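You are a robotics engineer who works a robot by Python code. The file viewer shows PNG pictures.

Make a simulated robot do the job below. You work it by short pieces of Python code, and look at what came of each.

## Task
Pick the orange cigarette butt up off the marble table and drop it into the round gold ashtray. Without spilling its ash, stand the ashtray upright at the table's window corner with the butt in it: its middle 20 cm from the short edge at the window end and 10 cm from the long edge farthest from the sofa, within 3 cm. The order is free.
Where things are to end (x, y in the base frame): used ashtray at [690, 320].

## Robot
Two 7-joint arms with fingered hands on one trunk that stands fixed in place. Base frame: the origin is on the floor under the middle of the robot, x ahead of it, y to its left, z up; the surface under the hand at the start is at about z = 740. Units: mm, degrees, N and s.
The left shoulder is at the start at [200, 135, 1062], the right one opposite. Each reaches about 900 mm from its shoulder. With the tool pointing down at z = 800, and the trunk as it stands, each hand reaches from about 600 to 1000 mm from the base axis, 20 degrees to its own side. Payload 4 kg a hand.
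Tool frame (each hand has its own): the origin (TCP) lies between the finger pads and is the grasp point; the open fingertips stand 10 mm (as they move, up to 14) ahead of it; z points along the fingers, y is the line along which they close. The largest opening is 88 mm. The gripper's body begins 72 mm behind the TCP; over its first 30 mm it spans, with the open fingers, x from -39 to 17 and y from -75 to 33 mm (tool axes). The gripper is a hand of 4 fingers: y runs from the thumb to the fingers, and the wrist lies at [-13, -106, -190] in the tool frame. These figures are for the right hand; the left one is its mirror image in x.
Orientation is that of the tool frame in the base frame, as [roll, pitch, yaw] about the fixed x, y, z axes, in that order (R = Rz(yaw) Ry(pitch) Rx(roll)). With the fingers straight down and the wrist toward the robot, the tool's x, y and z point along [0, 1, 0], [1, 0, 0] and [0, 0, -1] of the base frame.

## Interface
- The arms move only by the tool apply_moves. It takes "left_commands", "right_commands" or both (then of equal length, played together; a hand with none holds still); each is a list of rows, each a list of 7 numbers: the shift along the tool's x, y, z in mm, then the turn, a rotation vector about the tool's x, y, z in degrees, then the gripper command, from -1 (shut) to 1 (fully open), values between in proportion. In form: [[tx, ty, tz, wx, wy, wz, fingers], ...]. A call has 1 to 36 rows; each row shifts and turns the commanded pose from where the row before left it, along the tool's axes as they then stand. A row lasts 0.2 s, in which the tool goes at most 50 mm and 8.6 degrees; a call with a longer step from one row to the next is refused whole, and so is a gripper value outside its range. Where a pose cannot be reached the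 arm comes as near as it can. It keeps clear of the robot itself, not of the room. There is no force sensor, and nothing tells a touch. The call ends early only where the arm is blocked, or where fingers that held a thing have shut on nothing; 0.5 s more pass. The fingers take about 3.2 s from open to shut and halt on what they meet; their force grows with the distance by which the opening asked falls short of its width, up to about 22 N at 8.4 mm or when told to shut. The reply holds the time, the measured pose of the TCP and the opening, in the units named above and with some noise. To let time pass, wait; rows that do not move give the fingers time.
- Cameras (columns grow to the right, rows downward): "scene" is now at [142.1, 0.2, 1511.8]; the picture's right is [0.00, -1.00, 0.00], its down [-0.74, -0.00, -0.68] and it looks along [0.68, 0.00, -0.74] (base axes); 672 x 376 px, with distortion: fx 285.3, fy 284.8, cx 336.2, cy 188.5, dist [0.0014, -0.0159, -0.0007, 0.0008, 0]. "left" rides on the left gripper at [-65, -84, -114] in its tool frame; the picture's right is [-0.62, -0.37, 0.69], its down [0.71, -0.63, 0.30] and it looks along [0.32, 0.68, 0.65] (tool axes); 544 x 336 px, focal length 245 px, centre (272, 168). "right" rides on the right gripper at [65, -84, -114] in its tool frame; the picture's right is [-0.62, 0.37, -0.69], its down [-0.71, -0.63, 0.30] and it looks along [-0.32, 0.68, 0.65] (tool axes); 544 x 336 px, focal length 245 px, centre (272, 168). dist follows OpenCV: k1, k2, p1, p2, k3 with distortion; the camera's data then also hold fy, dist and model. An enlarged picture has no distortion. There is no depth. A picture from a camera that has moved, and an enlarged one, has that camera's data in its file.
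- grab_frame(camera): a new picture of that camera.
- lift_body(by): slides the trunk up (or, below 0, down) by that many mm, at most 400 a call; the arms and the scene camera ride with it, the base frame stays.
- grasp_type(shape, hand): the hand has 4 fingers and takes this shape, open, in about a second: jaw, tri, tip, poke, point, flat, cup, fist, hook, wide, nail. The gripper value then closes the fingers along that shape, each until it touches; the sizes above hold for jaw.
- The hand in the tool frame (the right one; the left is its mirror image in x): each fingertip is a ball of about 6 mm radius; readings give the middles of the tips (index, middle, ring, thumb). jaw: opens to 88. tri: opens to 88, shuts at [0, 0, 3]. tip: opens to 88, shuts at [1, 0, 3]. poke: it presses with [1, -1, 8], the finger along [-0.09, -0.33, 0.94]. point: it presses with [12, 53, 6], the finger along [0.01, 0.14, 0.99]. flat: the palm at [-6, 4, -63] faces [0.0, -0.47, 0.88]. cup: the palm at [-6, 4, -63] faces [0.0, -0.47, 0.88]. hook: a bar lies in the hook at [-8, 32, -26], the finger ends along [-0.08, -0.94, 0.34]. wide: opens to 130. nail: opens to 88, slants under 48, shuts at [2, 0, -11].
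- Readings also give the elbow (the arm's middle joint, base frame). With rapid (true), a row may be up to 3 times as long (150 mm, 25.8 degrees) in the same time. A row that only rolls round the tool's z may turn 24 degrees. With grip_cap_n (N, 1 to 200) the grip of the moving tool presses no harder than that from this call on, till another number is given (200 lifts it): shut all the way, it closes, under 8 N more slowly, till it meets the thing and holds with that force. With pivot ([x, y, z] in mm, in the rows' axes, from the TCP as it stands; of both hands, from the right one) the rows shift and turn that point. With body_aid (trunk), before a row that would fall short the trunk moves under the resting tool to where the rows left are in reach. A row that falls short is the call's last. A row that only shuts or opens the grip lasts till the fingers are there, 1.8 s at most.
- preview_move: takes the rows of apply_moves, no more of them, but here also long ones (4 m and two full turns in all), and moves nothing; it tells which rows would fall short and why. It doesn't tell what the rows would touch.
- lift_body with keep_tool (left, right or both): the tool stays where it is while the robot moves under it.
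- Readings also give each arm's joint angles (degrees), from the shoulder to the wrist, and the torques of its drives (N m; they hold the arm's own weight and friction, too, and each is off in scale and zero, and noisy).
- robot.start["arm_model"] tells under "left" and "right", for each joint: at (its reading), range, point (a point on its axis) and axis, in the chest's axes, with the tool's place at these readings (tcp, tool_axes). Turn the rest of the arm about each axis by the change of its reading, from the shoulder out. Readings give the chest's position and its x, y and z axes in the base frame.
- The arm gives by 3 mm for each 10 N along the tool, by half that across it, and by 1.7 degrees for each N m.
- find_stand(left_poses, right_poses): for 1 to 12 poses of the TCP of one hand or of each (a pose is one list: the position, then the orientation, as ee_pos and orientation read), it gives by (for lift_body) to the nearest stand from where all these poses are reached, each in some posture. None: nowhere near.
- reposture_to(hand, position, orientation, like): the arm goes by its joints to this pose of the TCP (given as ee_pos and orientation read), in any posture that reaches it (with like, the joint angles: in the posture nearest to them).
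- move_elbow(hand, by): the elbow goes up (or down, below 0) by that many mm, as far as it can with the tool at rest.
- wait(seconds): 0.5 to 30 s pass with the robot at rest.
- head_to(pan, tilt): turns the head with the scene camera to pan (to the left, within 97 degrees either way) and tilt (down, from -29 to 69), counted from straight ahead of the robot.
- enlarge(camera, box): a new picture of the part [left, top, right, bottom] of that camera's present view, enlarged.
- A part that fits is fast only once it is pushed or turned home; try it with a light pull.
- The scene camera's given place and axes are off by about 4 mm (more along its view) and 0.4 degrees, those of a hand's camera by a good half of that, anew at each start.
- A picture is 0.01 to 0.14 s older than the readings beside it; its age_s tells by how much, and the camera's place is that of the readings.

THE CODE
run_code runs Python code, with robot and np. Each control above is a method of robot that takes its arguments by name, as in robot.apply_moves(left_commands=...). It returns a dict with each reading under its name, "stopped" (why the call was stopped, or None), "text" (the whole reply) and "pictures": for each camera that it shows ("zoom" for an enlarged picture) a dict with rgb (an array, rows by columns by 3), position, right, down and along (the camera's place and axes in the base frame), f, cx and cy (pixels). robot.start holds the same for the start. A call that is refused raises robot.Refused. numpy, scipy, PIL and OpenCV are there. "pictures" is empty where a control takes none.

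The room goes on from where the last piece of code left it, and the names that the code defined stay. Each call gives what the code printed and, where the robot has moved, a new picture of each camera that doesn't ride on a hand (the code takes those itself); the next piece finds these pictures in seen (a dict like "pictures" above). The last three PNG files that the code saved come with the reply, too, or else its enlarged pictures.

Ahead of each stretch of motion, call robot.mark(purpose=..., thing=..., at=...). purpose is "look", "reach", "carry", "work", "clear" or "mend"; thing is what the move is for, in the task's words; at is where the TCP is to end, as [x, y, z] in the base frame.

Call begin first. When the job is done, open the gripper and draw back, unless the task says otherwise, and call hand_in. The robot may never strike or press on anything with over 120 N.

Request:
begin()

```text
The code runs in /workdir/runs/start0.
time: 0.0
left_ee_pos: [574.3, 321.1, 1076.2]
left_orientation: [-179.9, 0.0, 90.1]
left_opening: 87.7
left_shape: jaw
left_fingertips: [[-4.8, 49.0, 2.1], [9.3, 50.1, 2.6], [23.1, 49.7, -0.9], [0.3, -49.9, 0.9]]
left_joint angles: [33.9, 2.1, -2.8, 123.1, 44.1, 31.3, -70.3]
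left_joint torques: [0.07, -7.01, -0.2, -5.07, 0.28, -0.11, 0.02]
left_elbow: [239.5, 164.2, 1420.3]
right_ee_pos: [608.1, -174.6, 1000.6]
right_orientation: [-180.0, 0.1, 90.0]
right_opening: 87.4
right_shape: jaw
right_fingertips: [[4.5, 48.5, 2.1], [-8.5, 50.3, 3.3], [-22.5, 50.1, 0.2], [0.4, -49.5, 1.5]]
right_joint angles: [22.7, 6.5, 13.7, 134.7, 60.5, 4.8, -68.6]
right_joint torques: [-0.37, -6.24, -1.12, -5.97, 0.09, -0.04, 0.04]
right_elbow: [275.1, -158.8, 1414.1]
trunk travel left (down, up): [-517.0, 253.0]
chest position: [200.3, -0.1, 1062.8]
chest axes: [[1.0, 0.0, -0.0012], [0.0, 1.0, -0.0001], [0.0012, 0.0001, 1.0]]
head pan, tilt: [0.0, 47.3]
at 0 s; pictures: scene
```

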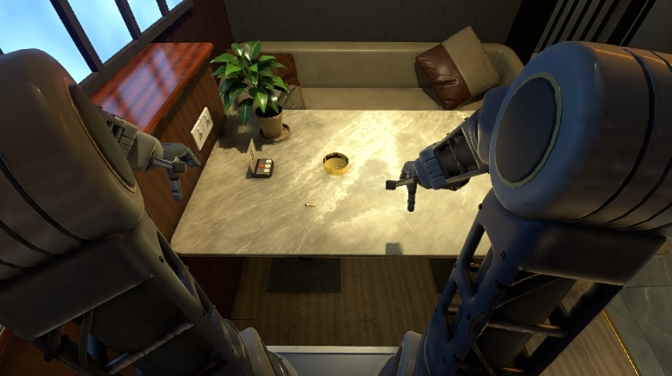

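```python
import numpy as np, cv2
from PIL import Image
print(robot.start.keys())
print(robot.start["arm_model"])
p=robot.start["pictures"]["scene"]
print({k:v for k,v in p.items() if k!='rgb'})
z1=robot.enlarge(camera="scene", box=[306,140,366,185])
z2=robot.enlarge(camera="scene", box=[285,188,335,223])
z3=robot.enlarge(camera="scene", box=[160,100,400,270])
for z in (z1,z2,z3):
    print(z['text'])
    print({k:(v if k!='rgb' else v.shape) for k,v in z['pictures']['zoom'].items()})
```

```text
dict_keys(['stopped', 'text', 'time', 'left_ee_pos', 'left_orientation', 'left_opening', 'left_shape', 'left_fingertips', 'left_joint angles', 'left_joint torques', 'left_elbow', 'right_ee_pos', 'right_orientation', 'right_opening', 'right_shape', 'right_fingertips', 'right_joint angles', 'right_joint torques', 'right_elbow', 'trunk travel left (down, up)', 'chest position', 'chest axes', 'head pan, tilt', 'pictures', 'arm_model'])
{'left': {'at': [33.9, 2.14, -2.8, 123.09, 44.05, 31.3, -70.28], 'range': [[-124.0, 124.0], [-84.0, 118.0], [-147.0, 147.0], [2.0, 147.0], [-164.0, 164.0], [-115.0, 115.0], [-172.0, 172.0]], 'point': [[-1.1, 134.9, -149.5], [-1.3, 134.9, 0.5], [1.9, 137.2, 108.6], [39.1, 164.5, 359.4], [123.2, 227.2, 330.7], [265.5, 333.5, 205.5], [307.7, 333.5, 149.7]], 'axis': [[-0.0012, -0.0001, 1.0], [-0.5578, 0.83, -0.0006], [-0.0298, -0.0207, -0.9993], [-0.5976, 0.8018, 0.0012], [-0.655, -0.4891, 0.576], [-0.751, 0.3374, -0.5676], [-0.6029, 0.0, 0.7978]], 'slides': [False, False, False, False, False, False, False], 'tcp': [371.7, 320.9, 15.9], 'tool_axes': [[0.0, 1.0, 0.0], [1.0, 0.0, 0.0014], [0.0014, 0.0, -1.0]]}, 'right': {'at': [22.73, 6.52, 13.71, 134.7, 60.5, 4.84, -68.62], 'range': [[-124.0, 124.0], [-84.0, 118.0], [-147.0, 147.0], [2.0, 147.0], [-164.0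, 164.0], [-115.0, 115.0], [-172.0, 172.0]], 'point': [[-1.1, -135.1, -149.5], [-1.3, -135.1, 0.5], [9.9, -139.8, 107.9], [72.4, -156.6, 354.6], [164.6, -169.9, 298.5], [300.5, -187.0, 129.7], [342.7, -187.0, 73.9]], 'axis': [[0.0012, 0.0001, -1.0], [0.3864, 0.9223, 0.0005], [0.1036, -0.044, 0.9937], [0.1581, 0.987, 0.0272], [0.6252, -0.0788, -0.7765], [0.7431, 0.3644, 0.5613], [0.6028, -0.0001, -0.7979]], 'slides': [False, False, False, False, False, False, False], 'tcp': [406.6, -174.4, -60.0], 'tool_axes': [[0.0002, 1.0, 0.0], [1.0, -0.0002, 0.0012], [0.0012, 0.0, -1.0]]}}
{'position': array([1.4210e+02, 2.0000e-01, 1.5118e+03]), 'right': array([ 3.e-04, -1.e+00,  1.e-04]), 'down': array([-7.357e-01, -3.000e-04, -6.773e-01]), 'along': array([ 6.773e-01,  1.000e-04, -7.357e-01]), 'f': 285.3, 'cx': 336.2, 'cy': 188.5, 'fy': 284.8, 'dist': array([ 0.0014, -0.0159, -0.0007,  0.0008,  0.    ]), 'model': 'radial', 'age_s': 0.079}
8.37 times; it has an f, cx and cy of its own
{'position': array([1.4210e+02, 2.0000e-01, 1.5118e+03]), 'right': array([ 3.e-04, -1.e+00,  1.e-04]), 'down': array([-7.357e-01, -3.000e-04, -6.773e-01]), 'along': array([ 6.773e-01,  1.000e-04, -7.357e-01]), 'f': 2387.8, 'cx': 337.7, 'cy': 406.5, 'age_s': 0.079, 'rgb': (378, 672, 3)}
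10.75 times; it has an f, cx and cy of its own
{'position': array([1.4210e+02, 2.0000e-01, 1.5118e+03]), 'right': array([ 3.e-04, -1.e+00,  1.e-04]), 'down': array([-7.357e-01, -3.000e-04, -6.773e-01]), 'along': array([ 6.773e-01,  1.000e-04, -7.357e-01]), 'f': 3065.8, 'cx': 617.5, 'cy': 5.5, 'age_s': 0.079, 'rgb': (378, 672, 3)}
2.21 times; it has an f, cx and cy of its own
{'position': array([1.4210e+02, 2.0000e-01, 1.5118e+03]), 'right': array([ 3.e-04, -1.e+00,  1.e-04]), 'down': array([-7.357e-01, -3.000e-04, -6.773e-01]), 'along': array([ 6.773e-01,  1.000e-04, -7.357e-01]), 'f': 630.2, 'cx': 460.9, 'cy': 196.1, 'age_s': 0.079, 'rgb': (378, 672, 3)}
at 0 s; pictures: 002_zoom.png, 003_zoom.png, 004_zoom.png
```

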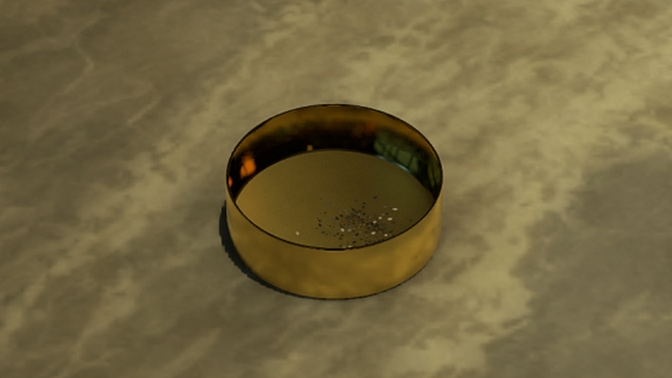

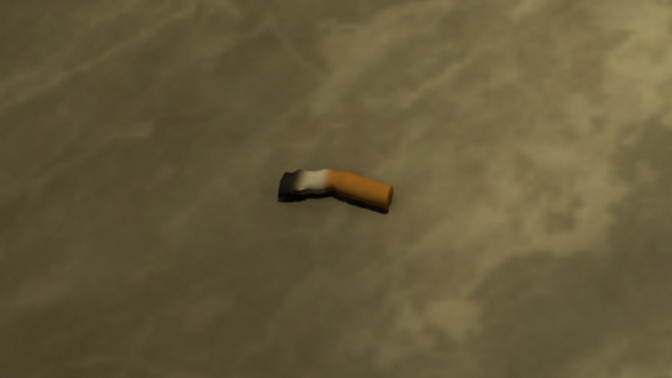

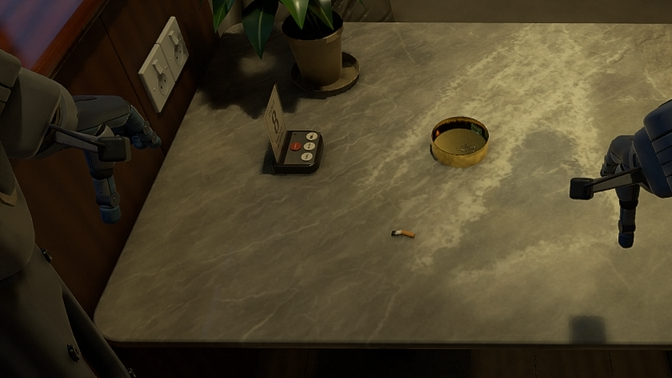

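```python
def ray(p,u,v):
    if 'dist' in p and p.get('dist') is not None:
        K=np.array([[p['f'],0,p['cx']],[0,p.get('fy',p['f']),p['cy']],[0,0,1]])
        x,y=cv2.undistortPoints(np.array([[[u,v]]],float),K,np.array(p['dist']))[0,0]
    else:
        x=(u-p['cx'])/p['f']; y=(v-p['cy'])/p['f']
    d=np.array(p['along'])+x*np.array(p['right'])+y*np.array(p['down'])
    return np.array(p['position'],float),d/np.linalg.norm(d)
def hit(p,u,v,z):
    o,d=ray(p,u,v); return o+d*(z-o[2])/d[2]
def proj(p,P):
    d=np.array(P,float)-p['position']
    z=d@p['along']
    return np.stack([p['cx']+p['f']*(d@p['right'])/z,p['cy']+p['f']*(d@p['down'])/z],-1)
np.set_printoptions(precision=1,suppress=True)
A=z1['pictures']['zoom'];B=z2['pictures']['zoom'];C=z3['pictures']['zoom']
print('butt',[hit(B,u,v,744) for u,v in [(280,187),(330,181),(391,197)]])
print('tray bottom near',hit(A,333,299,740))
for h in (765,770,775):
    print(h,[hit(A,u,v,h) for u,v in [(226,176),(442,176),(334,104),(334,249)]])
print('table',[hit(C,u,v,740) for u,v in [(95,318),(215,45),(130,342),(660,345),(400,22)]])
print('bell',[hit(C,u,v,740) for u,v in [(273,174),(318,174),(322,140)]])
L=robot.grab_frame(camera='left')['pictures']['left']
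R=robot.grab_frame(camera='right')['pictures']['right']
Image.fromarray(L['rgb']).save('l.png');Image.fromarray(R['rgb']).save('r.png')
for q in (L,R): print({k:v for k,v in q.items() if k!='rgb'})
```

```text
butt [array([769.3, 109.2, 744. ]), array([771.8,  93.2, 744. ]), array([765.1,  73.2, 744. ])]
tray bottom near [919.6   2.5 740. ]
765 [array([975.8,  52.5, 765. ]), array([975.8, -48.3, 765. ]), array([1027.5,    2.1,  765. ]), array([926.5,   2. , 765. ])]
770 [array([970.2,  52.1, 770. ]), array([970.2, -48. , 770. ]), array([1021.6,    2.1,  770. ]), array([921.3,   2. , 770. ])]
775 [array([964.6,  51.8, 775. ]), array([964.7, -47.7, 775. ]), array([1015.6,    2.1,  775. ]), array([916.,   2., 775.])]
table [array([618.3, 517.2, 740. ]), array([1291.1,  525.7,  740. ]), array([580.3, 454.3, 740. ]), array([ 576., -272.,  740.]), array([1380.9,  136.4,  740. ])]
bell [array([904.2, 323.5, 740. ]), array([904.2, 246.1, 740. ]), array([990.8, 252.2, 740. ])]
{'position': array([ 490.6,  256.9, 1190.1]), 'right': array([-0.4, -0.6, -0.7]), 'down': array([-0.6,  0.7, -0.3]), 'along': array([ 0.7,  0.3, -0.7]), 'f': 245.1, 'cx': 272.0, 'cy': 168.0, 'age_s': 0.084}
{'position': array([ 525.7, -109.1, 1114.8]), 'right': array([ 0.4, -0.6,  0.7]), 'down': array([-0.6, -0.7, -0.3]), 'along': array([ 0.7, -0.3, -0.7]), 'f': 245.1, 'cx': 272.0, 'cy': 168.0, 'age_s': 0.084}
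at 0 s; pictures: l.png, r.png
```

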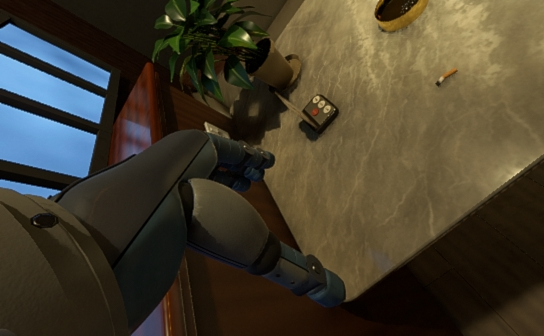

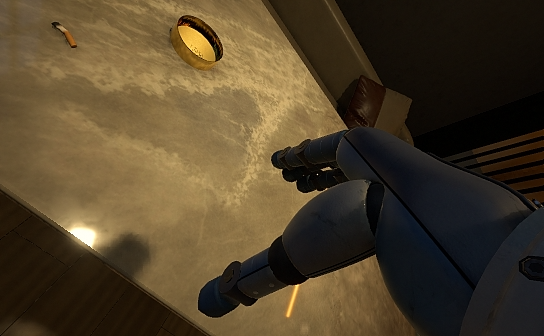

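```python
np.set_printoptions(precision=2,suppress=True)
LB=robot.enlarge(camera='left',box=[416,57,476,97])['pictures']['zoom']
RB=robot.enlarge(camera='right',box=[34,14,94,54])['pictures']['zoom']
RA=robot.enlarge(camera='right',box=[146,8,246,76])['pictures']['zoom']
for q in (LB,RB,RA): print({k:(v if k!='rgb' else v.shape) for k,v in q.items()})
```

```text
{'position': array([ 490.6,  256.9, 1190.1]), 'right': array([-0.37, -0.62, -0.69]), 'down': array([-0.63,  0.71, -0.3 ]), 'along': array([ 0.68,  0.32, -0.65]), 'f': 2059.0, 'cx': -1189.6, 'cy': 932.4, 'age_s': 0.084, 'rgb': (336, 544, 3)}
{'position': array([ 525.7, -109.1, 1114.8]), 'right': array([ 0.37, -0.62,  0.69]), 'down': array([-0.63, -0.71, -0.3 ]), 'along': array([ 0.68, -0.32, -0.65]), 'f': 2059.0, 'cx': 2019.2, 'cy': 1293.6, 'age_s': 0.084, 'rgb': (336, 544, 3)}
{'position': array([ 525.7, -109.1, 1114.8]), 'right': array([ 0.37, -0.62,  0.69]), 'down': array([-0.63, -0.71, -0.3 ]), 'along': array([ 0.68, -0.32, -0.65]), 'f': 1211.2, 'cx': 647.5, 'cy': 790.6, 'age_s': 0.084, 'rgb': (336, 544, 3)}
at 0 s; pictures: 007_zoom.png, 008_zoom.png, 009_zoom.png
```

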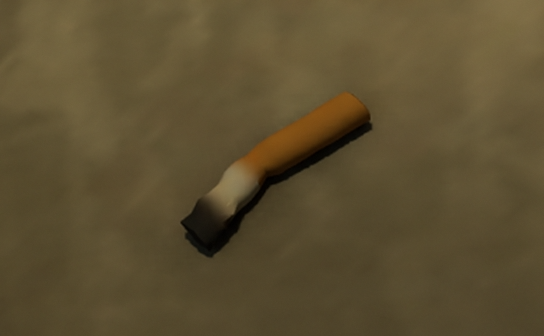

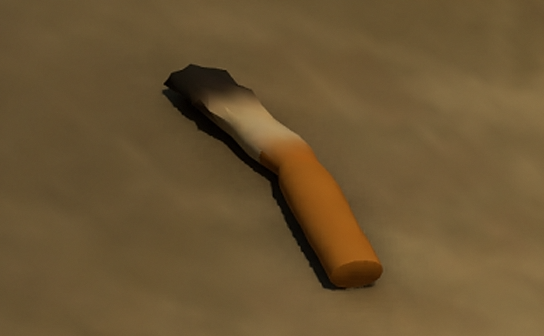

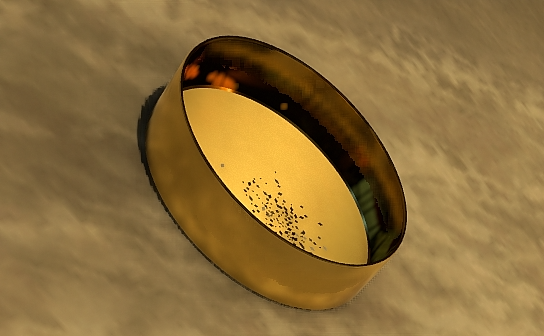

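```python
from scipy.optimize import least_squares
from scipy.spatial.transform import Rotation as Rot, Slerp
def tri(obs):
    M=np.zeros((3,3));b=np.zeros(3);rs=[]
    for p,u,v in obs:
        o,d=ray(p,u,v);Q=np.eye(3)-np.outer(d,d);M+=Q;b+=Q@o;rs.append((o,Q))
    X=np.linalg.solve(M,b)
    return X,[round(np.linalg.norm(Q@(X-o)),1) for o,Q in rs]
for nm,ob in dict(end=[(B,390,197),(LB,358,106),(RB,356,273)],mid=[(B,329,181),(LB,249,172),(RB,281,153)],ash=[(B,281,186),(LB,196,235),(RB,183,78)]).items():
    print(nm,tri(ob),tri(ob[1:]))
rimA=[(226,176),(442,176),(334,104),(334,249),(260,124),(410,125),(255,226),(410,228)]
rimR=[(232,36),(181,80),(407,218),(355,265),(300,69),(360,123),(220,184),(280,238),(195,48),(395,251)]
botA=[(333,299),(280,289),(390,288)]
botR=[(320,310),(250,288),(190,237),(150,165)]
def res(x):
    cx,cy,zt,r=x
    out=[]
    for p,pts in ((A,rimA),(RA,rimR)):
        for u,v in pts:
            h=hit(p,u,v,zt);out.append(np.hypot(h[0]-cx,h[1]-cy)-r)
    return out
s=least_squares(res,[970,0,770,50]);print(s.x,np.array(s.fun))
for z in (736,740,744):
    print(z,[round(np.linalg.norm(hit(p,u,v,z)[:2]-s.x[:2]),1) for p,pts in((A,botA),(RA,botR)) for u,v in pts])
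LA=robot.enlarge(camera='left',box=[360,0,440,50])['pictures']['zoom']
LC=robot.enlarge(camera='left',box=[250,70,370,150])['pictures']['zoom']
```

```text
end (array([768.34,  74.91, 743.3 ]), [np.float64(2.4), np.float64(1.0), np.float64(1.5)]) (array([768.59,  75.57, 744.79]), [np.float64(0.0), np.float64(0.0)])
mid (array([773.9 ,  94.96, 744.9 ]), [np.float64(2.6), np.float64(1.4), np.float64(1.4)]) (array([774.21,  95.65, 746.42]), [np.float64(0.3), np.float64(0.3)])
ash (array([771.72, 110.16, 744.61]), [np.float64(2.3), np.float64(1.8), np.float64(1.0)]) (array([772.02, 110.73, 745.94]), [np.float64(0.8), np.float64(0.8)])
[959.56   1.29 782.02  48.73] [ 1.32 -0.14 -0.97  2.19 -0.15 -1.09  2.21  1.25  1.42 -1.99  2.99 -1.19
 -1.48 -0.55 -2.13 -2.39 -0.47  1.17]
736 [np.float64(35.9), np.float64(39.0), np.float64(38.2), np.float64(44.0), np.float64(30.5), np.float64(28.6), np.float64(39.2)]
740 [np.float64(40.0), np.float64(42.1), np.float64(41.2), np.float64(44.5), np.float64(34.3), np.float64(32.7), np.float64(40.2)]
744 [np.float64(44.0), np.float64(45.3), np.float64(44.5), np.float64(45.5), np.float64(38.2), np.float64(36.8), np.float64(41.7)]
at 0 s; pictures: 010_zoom.png, 011_zoom.png
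```

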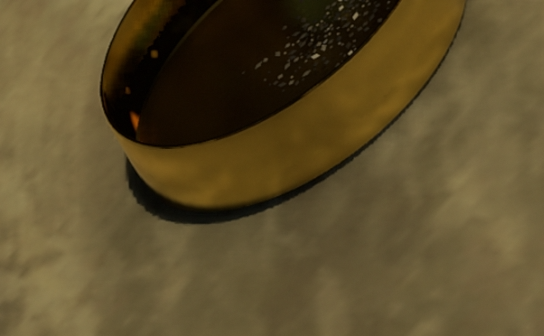

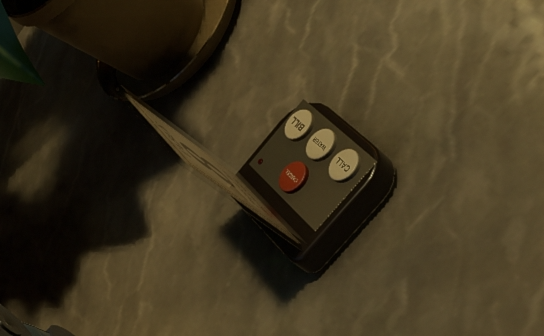

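```python
rimL=[(101,85),(109,120),(135,143),(165,147),(220,136),(280,110),(340,68),(400,5),(112,40),(133,3)]
botL=[(200,211),(260,202),(320,173),(380,132),(430,80),(160,197)]
def res(x):
    cx,cy,zt,r=x
    out=[]
    for p,pts in ((LA,rimL),(RA,rimR)):
        for u,v in pts:
            h=hit(p,u,v,zt);out.append(np.hypot(h[0]-cx,h[1]-cy)-r)
    return out
s=least_squares(res,[970,0,770,50]);print(s.x,np.array(s.fun))
for z in (738,741,744):
    print(z,np.array([round(np.linalg.norm(hit(p,u,v,z)[:2]-s.x[:2]),1) for p,pts in((LA,botL),(RA,botR)) for u,v in pts]))
def circ(c,z,r,n=120):
    t=np.linspace(0,2*np.pi,n);return np.stack([c[0]+r*np.cos(t),c[1]+r*np.sin(t),z+0*t],1)
def overlay(p,sets,name,sc=2):
    im=cv2.resize(np.array(p['rgb']),None,fx=sc,fy=sc,interpolation=cv2.INTER_CUBIC)
    for P,col in sets:
        for u,v in np.atleast_2d(proj(p,P)):
            cv2.circle(im,(int(round(u*sc)),int(round(v*sc))),1,col,-1)
    Image.fromarray(im).save(name)
for p,n in ((LA,'a.png'),(RA,'b.png'),(A,'c.png')):
    overlay(p,[(circ(s.x[:2],s.x[2],s.x[3]),(0,255,0)),(circ(s.x[:2],741,s.x[3]),(255,0,0))],n)
```

```text
[972.59   4.12 772.33  49.9 ] [-0.32 -0.1   0.63  0.45  0.06  0.76  1.14  1.35 -0.56 -1.2   1.96 -1.25
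  2.77 -1.21 -1.37 -0.71 -1.52 -2.06  0.2   0.99]
738 [48.  47.1 45.9 47.  48.1 48.9 48.3 44.2 43.4 45.8]
741 [50.  50.  49.2 50.1 50.6 49.6 49.7 47.3 46.6 47.5]
744 [52.  52.9 52.5 53.3 53.3 50.5 51.3 50.4 49.8 49.4]
at 0 s; pictures: a.png, b.png, c.png
```

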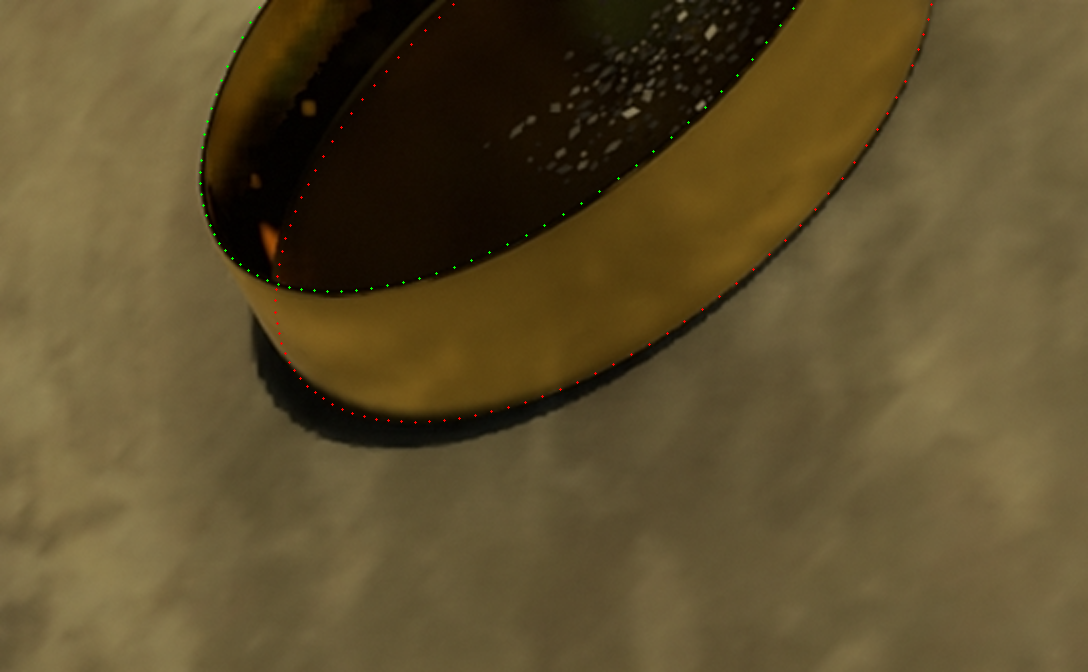

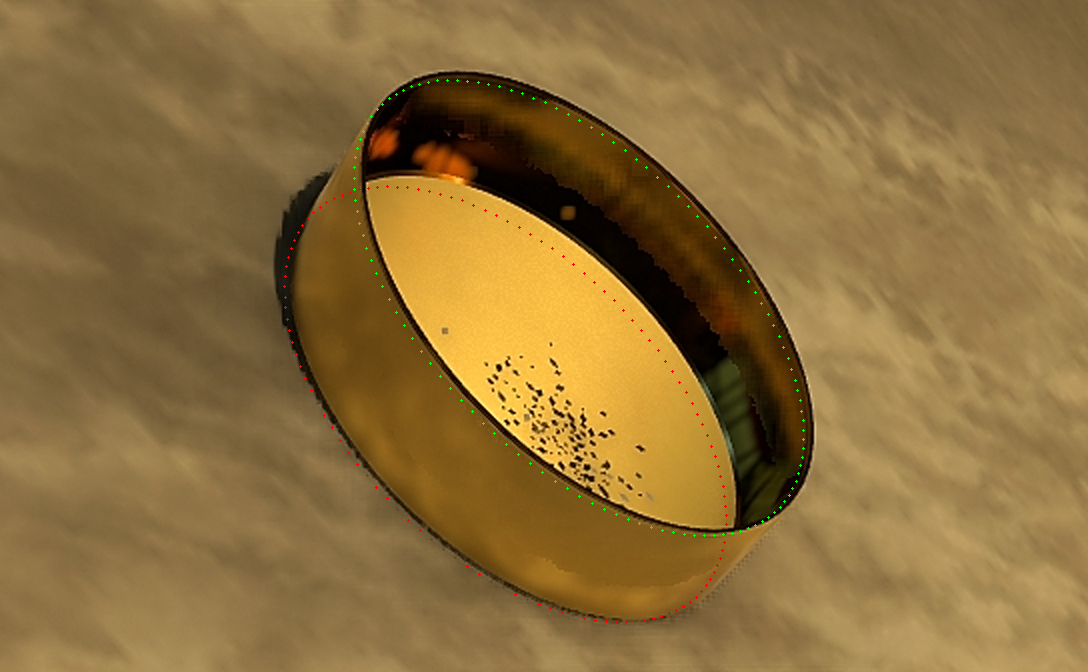

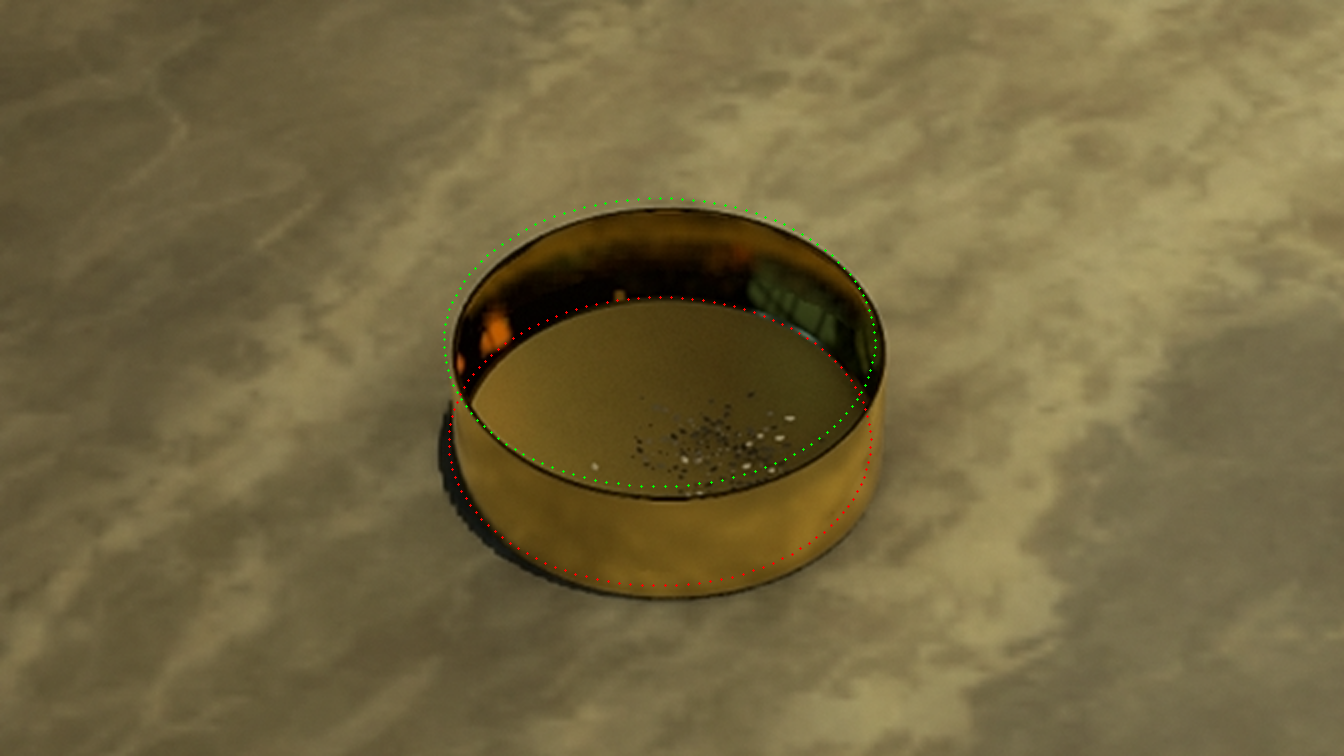

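```python
def Rm(o): return Rot.from_euler('xyz',o,degrees=True)
def rows_from(poses,start):
    p,R=np.array(start[0],float),start[1]
    rows=[]
    for q,Q,g in poses:
        t=R.inv().apply(np.array(q)-p); w=(R.inv()*Q).as_rotvec(degrees=True)
        rows.append([*map(float,t),*map(float,w),float(g)]); p,R=np.array(q,float),Q
    return rows
st=robot.start
def cur(r,h='left'): return np.array(r[h+'_ee_pos'],float),Rm(r[h+'_orientation'])
o=[180,0,78]
print(robot.find_stand(left_poses=[[772,90,738,*o],[972,4,790,*o],[972,4,752,*o],[690,320,752,180,0,90]])['text'])
for yaw_end in (78,90,100):
    ps=[([772,90,790],Rm(o),0),([772,90,736],Rm(o),0),([772,90,810],Rm(o),0),([972,4,810],Rm(o),0),([972,4,752],Rm(o),0),([972,4,790],Rm(o),0),([690,320,790],Rm([180,0,yaw_end]),0),([690,320,752],Rm([180,0,yaw_end]),0),([660,320,900],Rm([180,0,yaw_end]),0)]
    r=robot.preview_move(left_commands=rows_from(ps,cur(st)));print(r['text'],[k for k in r])
```

```text
by: None
left hand would fall short: row 5 (row 5: joint 7 at its end (1 is at the shoulder); short by 10.0 mm and 0.0 degrees; another posture of the arm reaches the last pose; with body_aid the robot looks for a place from which the rows are in reach)
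left fingertips at the last pose, as now bent (base frame): [[706.0, 305.0, 899.0], [710.0, 318.0, 898.0], [713.0, 332.0, 901.0], [610.0, 330.0, 900.0]] ['stopped', 'text', 'left hand would fall short', 'left fingertips at the last pose, as now bent (base frame)', 'pictures']
left hand would fall short: row 5 (row 5: joint 7 at its end (1 is at the shoulder); short by 10.0 mm and 0.0 degrees; another posture of the arm reaches the last pose; with body_aid the robot looks for a place from which the rows are in reach)
left fingertips at the last pose, as now bent (base frame): [[708.0, 315.0, 899.0], [709.0, 329.0, 898.0], [709.0, 343.0, 901.0], [609.0, 320.0, 900.0]] ['stopped', 'text', 'left hand would fall short', 'left fingertips at the last pose, as now bent (base frame)', 'pictures']
left hand would fall short: row 5 (row 5: joint 7 at its end (1 is at the shoulder); short by 10.0 mm and 0.0 degrees; another posture of the arm reaches the last pose; with body_aid the robot looks for a place from which the rows are in reach)
left fingertips at the last pose, as now bent (base frame): [[708.0, 323.0, 899.0], [707.0, 337.0, 898.0], [705.0, 351.0, 901.0], [610.0, 311.0, 900.0]] ['stopped', 'text', 'left hand would fall short', 'left fingertips at the last pose, as now bent (base frame)', 'pictures']
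at 0 s; pictures: scene
```

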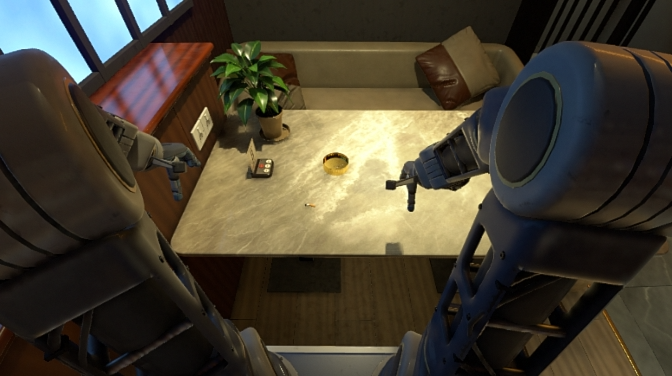

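```python
am=st['arm_model']['left']
def fk(q,chest=np.array(st['chest position']),cax=np.array(st['chest axes'])):
    R=np.eye(3);t=np.zeros(3);pts=[]
    for i in range(7):
        a=np.array(am['axis'][i]);p=np.array(am['point'][i])
        Ri=Rot.from_rotvec(a/np.linalg.norm(a)*np.radians(q[i]-am['at'][i])).as_matrix()
        pts.append(R@p+t)
        t=R@(p-Ri@p)+t;R=R@Ri
    return chest+cax.T@(R@np.array(am['tcp'])+t), cax.T@R@np.array(am['tool_axes']).T,[chest+cax.T@p for p in pts]
print(fk(am['at']))
for P in ([772,90,738,180,0,78],[772,90,738,180,0,85],[972,4,752,180,0,78],[972,4,752,180,0,60],[972,4,752,180,0,90],[690,320,752,180,0,90],[690,320,752,180,0,60]):
    print(P,robot.find_stand(left_poses=[P])['text'])
for yaw in (50,60,70,78,85,95):
    o2=[180,0,yaw]
    ps=[([772,90,790],Rm(o),0),([772,90,736],Rm(o),0),([772,90,810],Rm(o),0),([972,4,800],Rm(o2),0),([972,4,752],Rm(o2),0),([972,4,790],Rm(o2),0),([690,320,790],Rm(o2),0),([690,320,752],Rm(o2),0),([660,320,900],Rm(o2),0)]
    r=robot.preview_move(left_commands=rows_from(ps,cur(st)));print(yaw,r['text'].split('\n')[0])
```

```text
(array([ 572.02,  320.8 , 1078.22]), array([[ 0.,  1.,  0.],
       [ 1.,  0., -0.],
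       [-0.,  0., -1.]]), [array([199.02, 134.79, 913.29]), array([ 199.  ,  134.8 , 1063.29]), array([ 202.33,  137.11, 1171.38]), array([ 239.83,  164.44, 1422.14]), array([ 323.9 ,  227.13, 1393.33]), array([ 466.05,  333.42, 1267.95]), array([ 508.18,  333.41, 1212.1 ])])
[772, 90, 738, 180, 0, 78] by: 0.0
[772, 90, 738, 180, 0, 85] by: 0.0
[972, 4, 752, 180, 0, 78] by: None
[972, 4, 752, 180, 0, 60] by: None
[972, 4, 752, 180, 0, 90] by: None
[690, 320, 752, 180, 0, 90] by: 0.0
[690, 320, 752, 180, 0, 60] by: 0.0
50 left hand would fall short: row 4, 5, 6 (row 4: the arm is stretched; short by 19.0 mm and 2.0 degrees; another posture of the arm reaches the last pose; with body_aid the robot looks for a place from which the rows are in reach)
60 left hand would fall short: row 4, 5, 6 (row 4: the arm is stretched; short by 9.0 mm and 1.0 degrees; another posture of the arm reaches the last pose; with body_aid the robot looks for a place from which the rows are in reach)
70 left hand would fall short: row 5 (row 5: the arm is stretched; short by 49.0 mm and 0.0 degrees; another posture of the arm reaches the last pose; with body_aid the robot looks for a place from which the rows are in reach)
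78 left hand would fall short: row 5 (row 5: joint 7 at its end (1 is at the shoulder); short by 13.0 mm and 0.0 degrees; another posture of the arm reaches the last pose; with body_aid the robot looks for a place from which the rows are in reach)
85 every row is in reach
95 left hand would fall short: row 5 (row 5: the arm is stretched; short by 12.0 mm and 0.0 degrees; another posture of the arm reaches the last pose; with body_aid the robot looks for a place from which the rows are in reach)
at 0 s; pictures: scene
```

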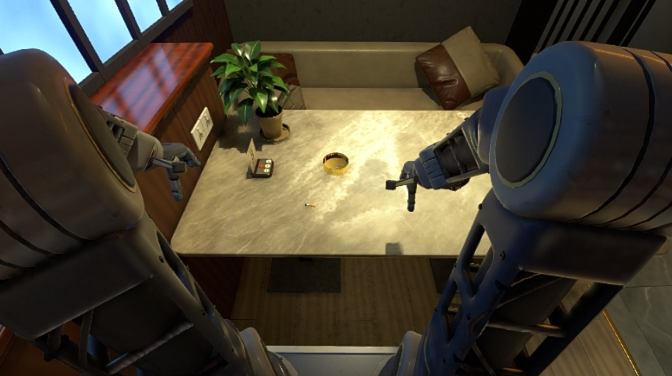

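```python
for q4 in (2,10,15,20,25,30,40,50,60):
    q=list(am['at']);q[3]=q4;_,_,pts=fk(q);print(q4,round(np.linalg.norm(pts[5]-pts[1]),1),end='; ')
print()
def ori(yaw,ty=0,tx=0): return Rm([180,0,yaw])*Rot.from_rotvec([-tx,0,0],degrees=True)*Rot.from_rotvec([0,-ty,0],degrees=True)
sh=np.array([199,135,1063.])
for ty,tx in ((0,0),(0,5),(10,3),(10,5),(15,0),(15,3),(15,5),(20,0),(20,3)):
    out=[]
    for yaw in (80,90,100,110,120):
        Q=ori(yaw,ty,tx);w=np.array([972,4,756])+Q.apply([13,-106,-190]);out.append(np.linalg.norm(w-sh))
    print(ty,tx,np.array(out),Q.apply([[-5,56,0],[9,56,1],[23,52,-2],[0,-56,-1]])[:,2])
for yaw,ty,tx in ((95,12,4),(100,15,3),(105,18,3)):
    Q=ori(yaw,ty,tx)
    print(Q.as_euler('xyz',degrees=True),robot.find_stand(left_poses=[[972,4,754,*Q.as_euler('xyz',degrees=True)]])['text'])
    for dy in (0,15):
        Q2=ori(yaw+dy,ty,tx)
        ps=[([772,90,790],Rm(o),0),([772,90,736],Rm(o),0),([772,90,810],Rm(o),0),([972,4,800],Q,0),([972,4,752],Q,0),([972,4,790],Q,0),([690,320,790],Q2,0),([690,320,752],Q2,0),([660,320,900],Q2,0)]
        r=robot.preview_move(left_commands=rows_from(ps,cur(st)));print(yaw,dy,r['text'].split('\n')[0])
```

```text
2 681.3; 10 683.9; 15 683.9; 20 682.6; 25 680.0; 30 676.1; 40 664.5; 50 647.8; 60 626.3; 
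0 0 [688.27 687.39 690.2  696.57 706.22] [ 0. -1.  2.  1.]
0 5 [674.16 673.53 677.22 685.06 696.67] [ 4.88  3.88  6.52 -3.88]
10 3 [682.52 675.2  672.13 673.45 679.09] [ 3.8   0.39  0.7  -1.95]
10 5 [677.26 669.99 667.21 669.07 675.46] [ 5.75  2.34  2.52 -3.9 ]
15 0 [693.01 682.48 675.84 673.42 675.32] [ 1.29 -3.3  -4.02  0.97]
15 3 [685.03 674.52 668.29 666.63 669.63] [ 4.22 -0.36 -1.29 -1.97]
15 5 [679.97 669.49 663.52 662.37 666.09] [ 6.17  1.6   0.53 -3.92]
20 0 [695.81 682.24 672.56 667.25 666.58] [ 1.71 -4.02 -5.99  0.94]
20 3 [688.22 674.64 665.32 660.73 661.09] [ 4.64 -1.08 -3.26 -1.99]
[175.91  11.97  94.15] by: None
95 0 every row is in reach
95 15 every row is in reach
[176.89  14.98  99.2 ] by: None
100 0 every row is in reach
100 15 every row is in reach
[176.85  17.97 104.03] by: None
105 0 every row is in reach
105 15 every row is in reach
at 0 s; pictures: scene
```

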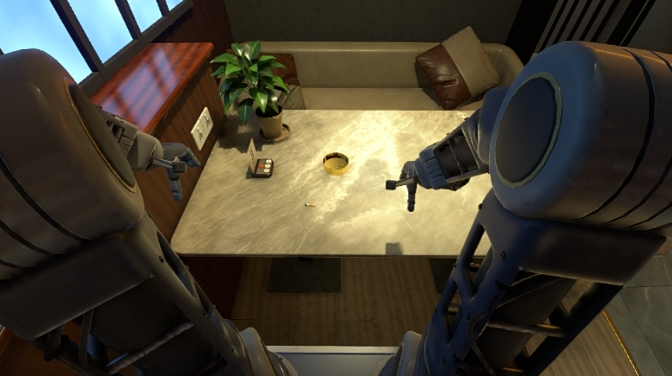

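```python
def show(r,h='left'):
    print('t',r['time'],'stopped',r['stopped'])
    for k in ('ee_pos','orientation','opening','fingertips','joint angles','joint torques','elbow'): print(' ',k,r[h+'_'+k])
    p,R=cur(r,h);print('  tips base',(p+R.apply(r[h+'_fingertips'])).round(1).tolist(),'chest',r['chest position'])
def bez(P,t):
    P=[np.array(p,float) for p in P]
    while len(P)>1: P=[(1-t)*a+t*b for a,b in zip(P[:-1],P[1:])]
    return P[0]
def path(P,R0,R1,g0,g1,n,rot_span=(0,1),g_span=(0,1)):
    ts=np.linspace(0,1,400);X=np.array([bez(P,t) for t in ts]);s=np.r_[0,np.cumsum(np.linalg.norm(np.diff(X,axis=0),axis=1))];s/=s[-1]
    sl=Slerp([0,1],Rot.concatenate([R0,R1]));out=[]
    for i in range(1,n+1):
        u=i/n;e=0.5-0.5*np.cos(np.pi*u);e=0.8*e+0.2*u
        fr=np.clip((e-rot_span[0])/(rot_span[1]-rot_span[0]),0,1);fg=np.clip((u-g_span[0])/(g_span[1]-g_span[0]),0,1)
        out.append((bez(P,np.interp(e,s,ts)),sl(fr),g0+(g1-g0)*fg))
    return out
robot.mark(purpose='reach',thing='orange cigarette butt',at=[772,90,738])
r=robot.grasp_type(shape='nail',hand='left');show(r)
p0,R0=cur(r);Rb=Rm([180,0,78]);gb=-1+2*20/88
ps=path([p0,[720,150,980],[772,90,900],[772,90,785]],R0,Rb,1,gb,15)
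rows=rows_from(ps,(p0,R0));print(max(np.linalg.norm(x[:3]) for x in rows))
r=robot.apply_moves(left_commands=rows);show(r)
L=robot.grab_frame(camera='left')['pictures']['left'];Image.fromarray(L['rgb']).save('l.png')
```

```text
t 0.9 stopped None
  ee_pos [574.4, 321.2, 1076.3]
  orientation [-179.9, 0.0, 90.1]
  opening 87.9
  fingertips [[-0.4, 49.0, 2.2], [6.8, -3.1, -34.9], [21.5, -7.0, -42.2], [0.3, -49.9, 0.9]]
  joint angles [33.9, 2.2, -2.8, 123.0, 43.9, 31.4, -70.1]
  joint torques [0.11, -7.33, -0.07, -5.2, 0.29, -0.13, -0.02]
  elbow [239.5, 164.2, 1420.3]
  tips base [[623.4, 320.9, 1074.0], [571.3, 328.0, 1111.2], [567.4, 342.7, 1118.5], [524.5, 321.4, 1075.5]] chest [200.3, -0.1, 1062.8]
43.37244507932208
t 5.0 stopped None
  ee_pos [771.4, 89.4, 787.1]
  orientation [179.9, 0.1, 78.2]
  opening 20.4
  fingertips [[-1.6, 16.7, -9.9], [7.4, -3.0, -39.6], [21.2, -6.0, -45.6], [-2.0, -17.1, -12.0]]
  joint angles [20.8, 56.8, 29.9, 104.5, 39.1, -17.6, -64.5]
  joint torques [-0.26, -16.15, 3.61, -2.52, -0.02, -0.09, 0.05]
  elbow [504.2, 231.8, 1233.8]
  tips base [[787.4, 84.4, 797.0], [769.9, 97.3, 826.7], [769.8, 111.5, 832.7], [754.2, 91.0, 799.1]] chest [200.6, -0.2, 1063.0]
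at 5 s; pictures: scene, l.png
```

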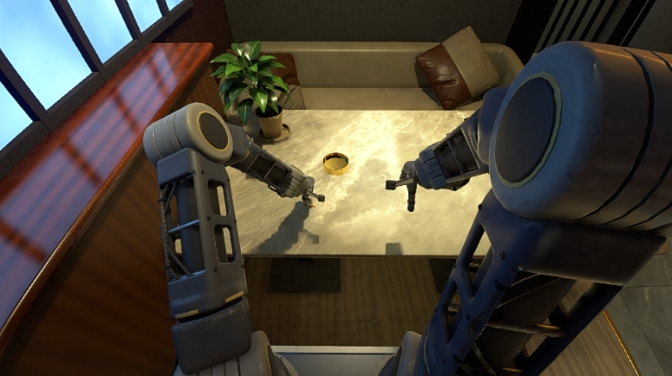

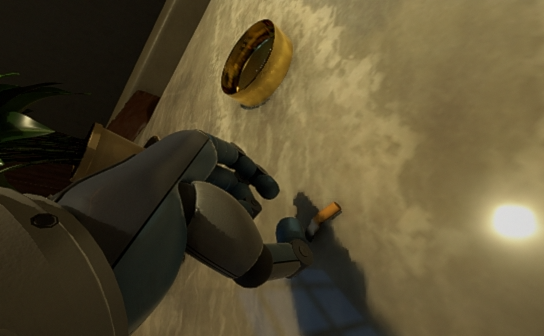

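```python
LB2=robot.enlarge(camera='left',box=[240,170,370,250])['pictures']['zoom']
RB2=robot.enlarge(camera='right',box=[30,0,130,62])['pictures']['zoom']
LA2=robot.enlarge(camera='left',box=[180,12,335,112])['pictures']['zoom']
pts=np.array([[768.6,75.5,744.8],[774.2,95.6,746.4],[772,110.7,746]])
print(proj(LB2,pts),proj(RB2,pts))
p,R=cur(r);tips=p+R.apply(r['left_fingertips']);print(proj(LB2,tips[[0,3]]),proj(RB2,tips[[0,3]]))
```

```text
[[401.46 168.3 ]
 [309.86 237.9 ]
 [271.21 312.42]] [[240.66 252.26]
 [193.21 174.25]
 [131.88 124.46]]
[[105.71  75.92]
 [187.96 250.04]] [[314.37  63.22]
 [160.57  58.73]]
at 5 s; pictures: 045_zoom.png, 046_zoom.png, 047_zoom.png
```

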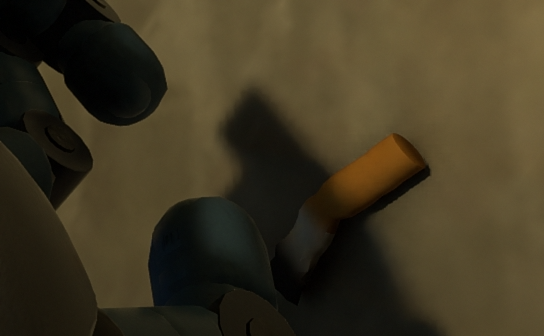

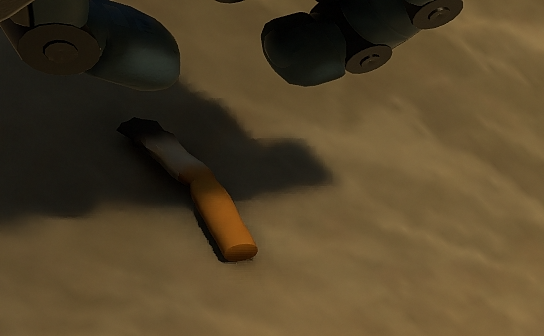

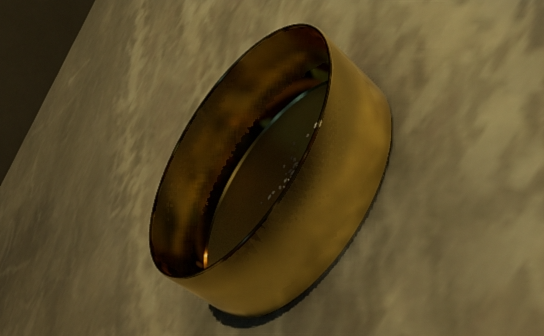

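```python
print('end',tri([(LB2,408,150),(LB,358,106)]),tri([(LB2,408,150),(LB,358,106),(RB,356,273)]),tri([(LB2,408,150),(B,390,197)]))
print('mid',tri([(LB2,317,219),(LB,249,172)]),tri([(LB2,317,219),(LB,249,172),(RB,281,153)]))
for z in (744,745,746,747,748): print(z,hit(LB2,408,150,z),hit(LB2,317,219,z),hit(LB2,335,198,z))
rimL2=[(303,24),(327,45),(331,80),(314,140),(280,197),(235,245),(180,278),(153,262),(150,230),(170,160),(210,92),(260,42)]
def res(x):
    cx,cy,zt,r_=x
    return [np.hypot(*(hit(p,u,v,zt)[:2]-[cx,cy]))-r_ for p,pts in ((LA,rimL),(LA2,rimL2)) for u,v in pts]
s=least_squares(res,[970,0,770,50]);print(s.x,np.array(s.fun))
overlay(LA2,[(circ(s.x[:2],s.x[2],s.x[3]),(0,255,0)),(circ(s.x[:2],741,s.x[3]),(255,0,0))],'a.png')
S2=robot.enlarge(camera='scene',box=[275,170,345,220])['pictures']['zoom']
overlay(S2,[(tips,(0,255,0)),(pts,(255,0,0))],'b.png')
print(LB2['position'],p+R.apply([-65,-84,-114]))
```

```text
end (array([772.44,  73.29, 739.38]), [np.float64(0.4), np.float64(0.4)]) (array([769.42,  74.46, 744.02]), [np.float64(2.1), np.float64(0.7), np.float64(1.5)]) (array([782.37,  75.92, 723.14]), [np.float64(0.5), np.float64(0.5)])
mid (array([778.12,  93.71, 741.44]), [np.float64(0.3), np.float64(0.3)]) (array([775.35,  94.6 , 745.2 ]), [np.float64(2.1), np.float64(0.5), np.float64(1.8)])
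744 [770.13  72.49 744.  ] [776.81  92.95 744.  ] [776.32  87.77 744.  ]
745 [769.53  72.31 745.  ] [776.17  92.63 745.  ] [775.68  87.49 745.  ]
746 [768.93  72.12 746.  ] [775.53  92.31 746.  ] [775.04  87.2  746.  ]
747 [768.33  71.93 747.  ] [774.88  92.   747.  ] [774.4   86.92 747.  ]
748 [767.73  71.75 748.  ] [774.24  91.68 748.  ] [773.76  86.64 748.  ]
[977.16   2.17 767.48  49.92] [ 0.21 -0.06  0.23 -0.18 -0.77 -0.09  0.45  1.03  0.47  0.16 -0.01 -0.58
  0.33  0.92 -0.23 -1.91  0.27  0.77  0.09 -0.5  -0.15 -0.46]
[676.2  43.5 900.5] [675.73  43.19 901.07]
at 5 s; pictures: a.png, b.png
```

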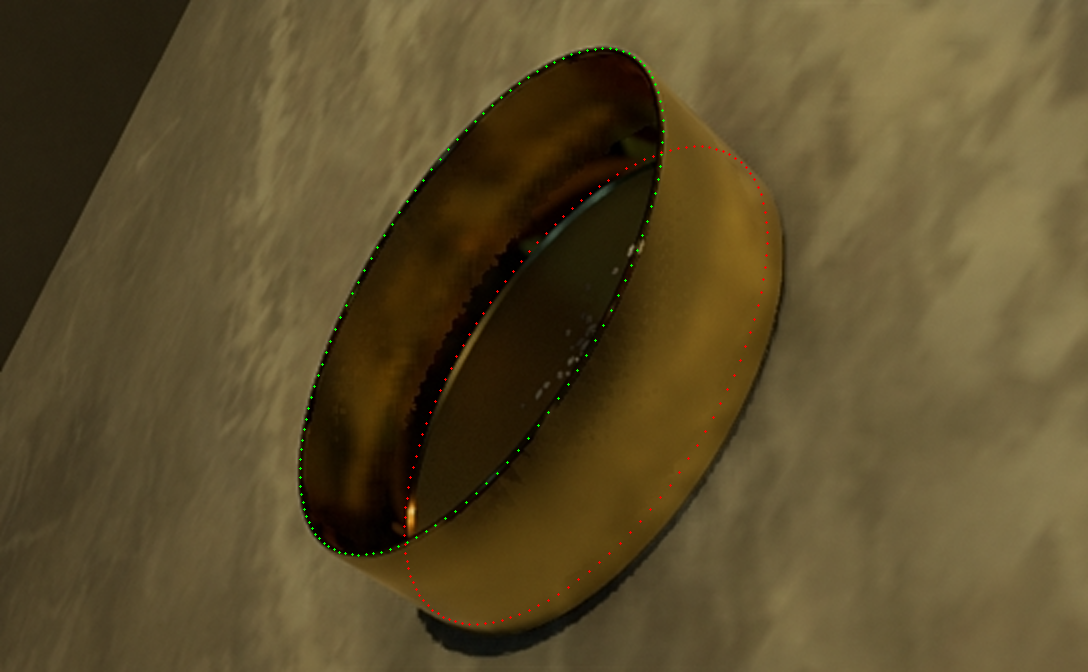

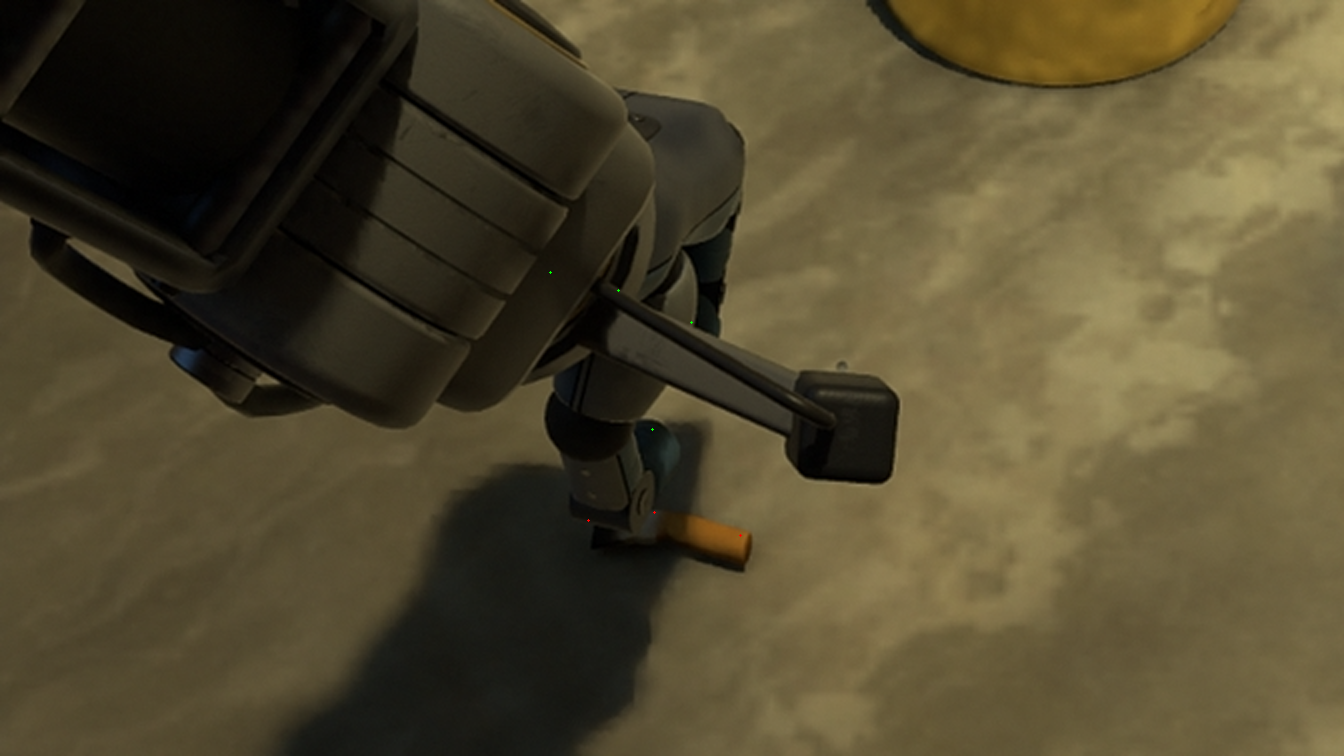

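```python
def adj(p,d):
    M=np.array([p['right'],p['down'],p['along']]).T
    q=dict(p);q['position']=np.array(p['position'])+M@d[:3]
    M2=M@Rot.from_rotvec(d[3:6],degrees=True).as_matrix()
    q['right'],q['down'],q['along']=M2.T;return q
tips0=tips.copy()
botL2=[(391,130),(385,170),(360,222),(320,277),(280,305),(240,315)]
def resid(x,ret=False):
    dl,dr,ds=x[0:6],x[6:12],x[12:18];E,Mi,As=x[18:21],x[21:24],x[24:27];cx,cy,zt,r_,zb=x[27:32]
    out=list(dl/[2,2,2.5,.2,.2,.2])+list(dr/[2,2,2.5,.2,.2,.2])+list(ds/[3.5,3.5,5,.35,.35,.35])
    def pt(p,d,u,v,X,sg):
        q=adj(p,d);o,dd=ray(q,u,v);e=(X-o)-dd*((X-o)@dd);out.extend(e/sg)
    for p,d,u,v,X,sg in [(B,ds,390,197,E,.8),(LB,dl,358,106,E,.8),(RB,dr,356,273,E,.8),(LB2,dl,408,150,E,.6),
        (B,ds,329,181,Mi,1),(LB,dl,249,172,Mi,1),(RB,dr,281,153,Mi,1),(LB2,dl,317,219,Mi,1),
        (B,ds,281,186,As,1.2),(LB,dl,196,235,As,1.2),(RB,dr,183,78,As,1.2),
        (LB2,dl,119,77,tips0[0],.8),(LB2,dl,206,254,tips0[3],.8),(RB2,dr,296,52,tips0[0],1.2),(RB2,dr,147,58,tips0[3],1.2),(S2,ds,328,221,tips0[3],1.5)]:
        pt(p,d,u,v,X,sg)
    for p,d,ps_,z in ((LA,dl,rimL,zt),(LA2,dl,rimL2,zt),(RA,dr,rimR,zt),(A,ds,rimA,zt),(LA,dl,botL,zb+1),(LA2,dl,botL2,zb+1),(RA,dr,botR,zb+1),(A,ds,botA,zb+1)):
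        q=adj(p,d)
        out+= [(np.hypot(*(hit(q,u,v,z)[:2]-[cx,cy]))-r_)/2 for u,v in ps_]
    out.append((E[2]-zb-4)/0.7);out.append((zb-740)/4)
    return out
x0=np.r_[np.zeros(18),pts.ravel(),973,3,771,50,740]
sol=least_squares(resid,x0);x=sol.x;sd=np.sqrt(np.diag(np.linalg.inv(sol.jac.T@sol.jac)))
print(x[:18].reshape(3,6));print(x[18:27].reshape(3,3),sd[18:21]);print(x[27:],sd[27:],sol.cost)
dl,dr,ds=x[0:6],x[6:12],x[12:18]
```

```text
[[-1.89 -0.18 -1.62  0.02 -0.08 -0.03]
 [ 0.74 -0.2   2.57 -0.06  0.07  0.08]
 [-0.31 -0.85  0.69  0.21 -0.01 -0.01]]
[[772.58  74.21 742.13]
 [778.11  94.49 743.89]
 [775.82 109.82 743.52]] [1.47 0.84 1.74]
[978.5    2.46 769.81  50.19 738.05] [2.2  0.89 1.59 0.41 1.69] 9.66398479627542
at 5 s; pictures: none, as the robot has not moved
```

```python
p0,R0=cur(r)
tgt=np.array([776.3,89,739.5])-Rb.apply([-1.8,-0.2,0])
ps=path([p0,[tgt[0],tgt[1],765],tgt],R0,Rb,gb,gb,6)
r=robot.apply_moves(left_commands=rows_from(ps,(p0,R0)));print(tgt);show(r)
LB3=robot.enlarge(camera='left',box=[240,160,370,250])['pictures']['zoom']
RB3=robot.enlarge(camera='right',box=[24,8,104,58])['pictures']['zoom']
```

```text
[776.87  90.72 739.5 ]
t 6.9 stopped None
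  ee_pos [778.2, 91.2, 738.9]
  orientation [-180.0, 0.1, 77.8]
  opening 20.5
  fingertips [[-1.6, 16.7, -9.9], [7.4, -3.0, -39.6], [21.2, -6.0, -45.6], [-2.0, -17.1, -12.0]]
  joint angles [21.9, 64.8, 31.3, 100.4, 34.5, -20.2, -65.0]
  joint torques [-0.27, -16.73, 4.37, -2.14, -0.12, -0.25, 0.11]
  elbow [523.8, 243.5, 1188.3]
  tips base [[794.2, 86.1, 748.8], [776.8, 99.1, 778.5], [776.8, 113.3, 784.5], [761.1, 92.9, 750.9]] chest [200.6, -0.1, 1062.6]
at 7 s; pictures: scene, 050_zoom.png, 051_zoom.png
```

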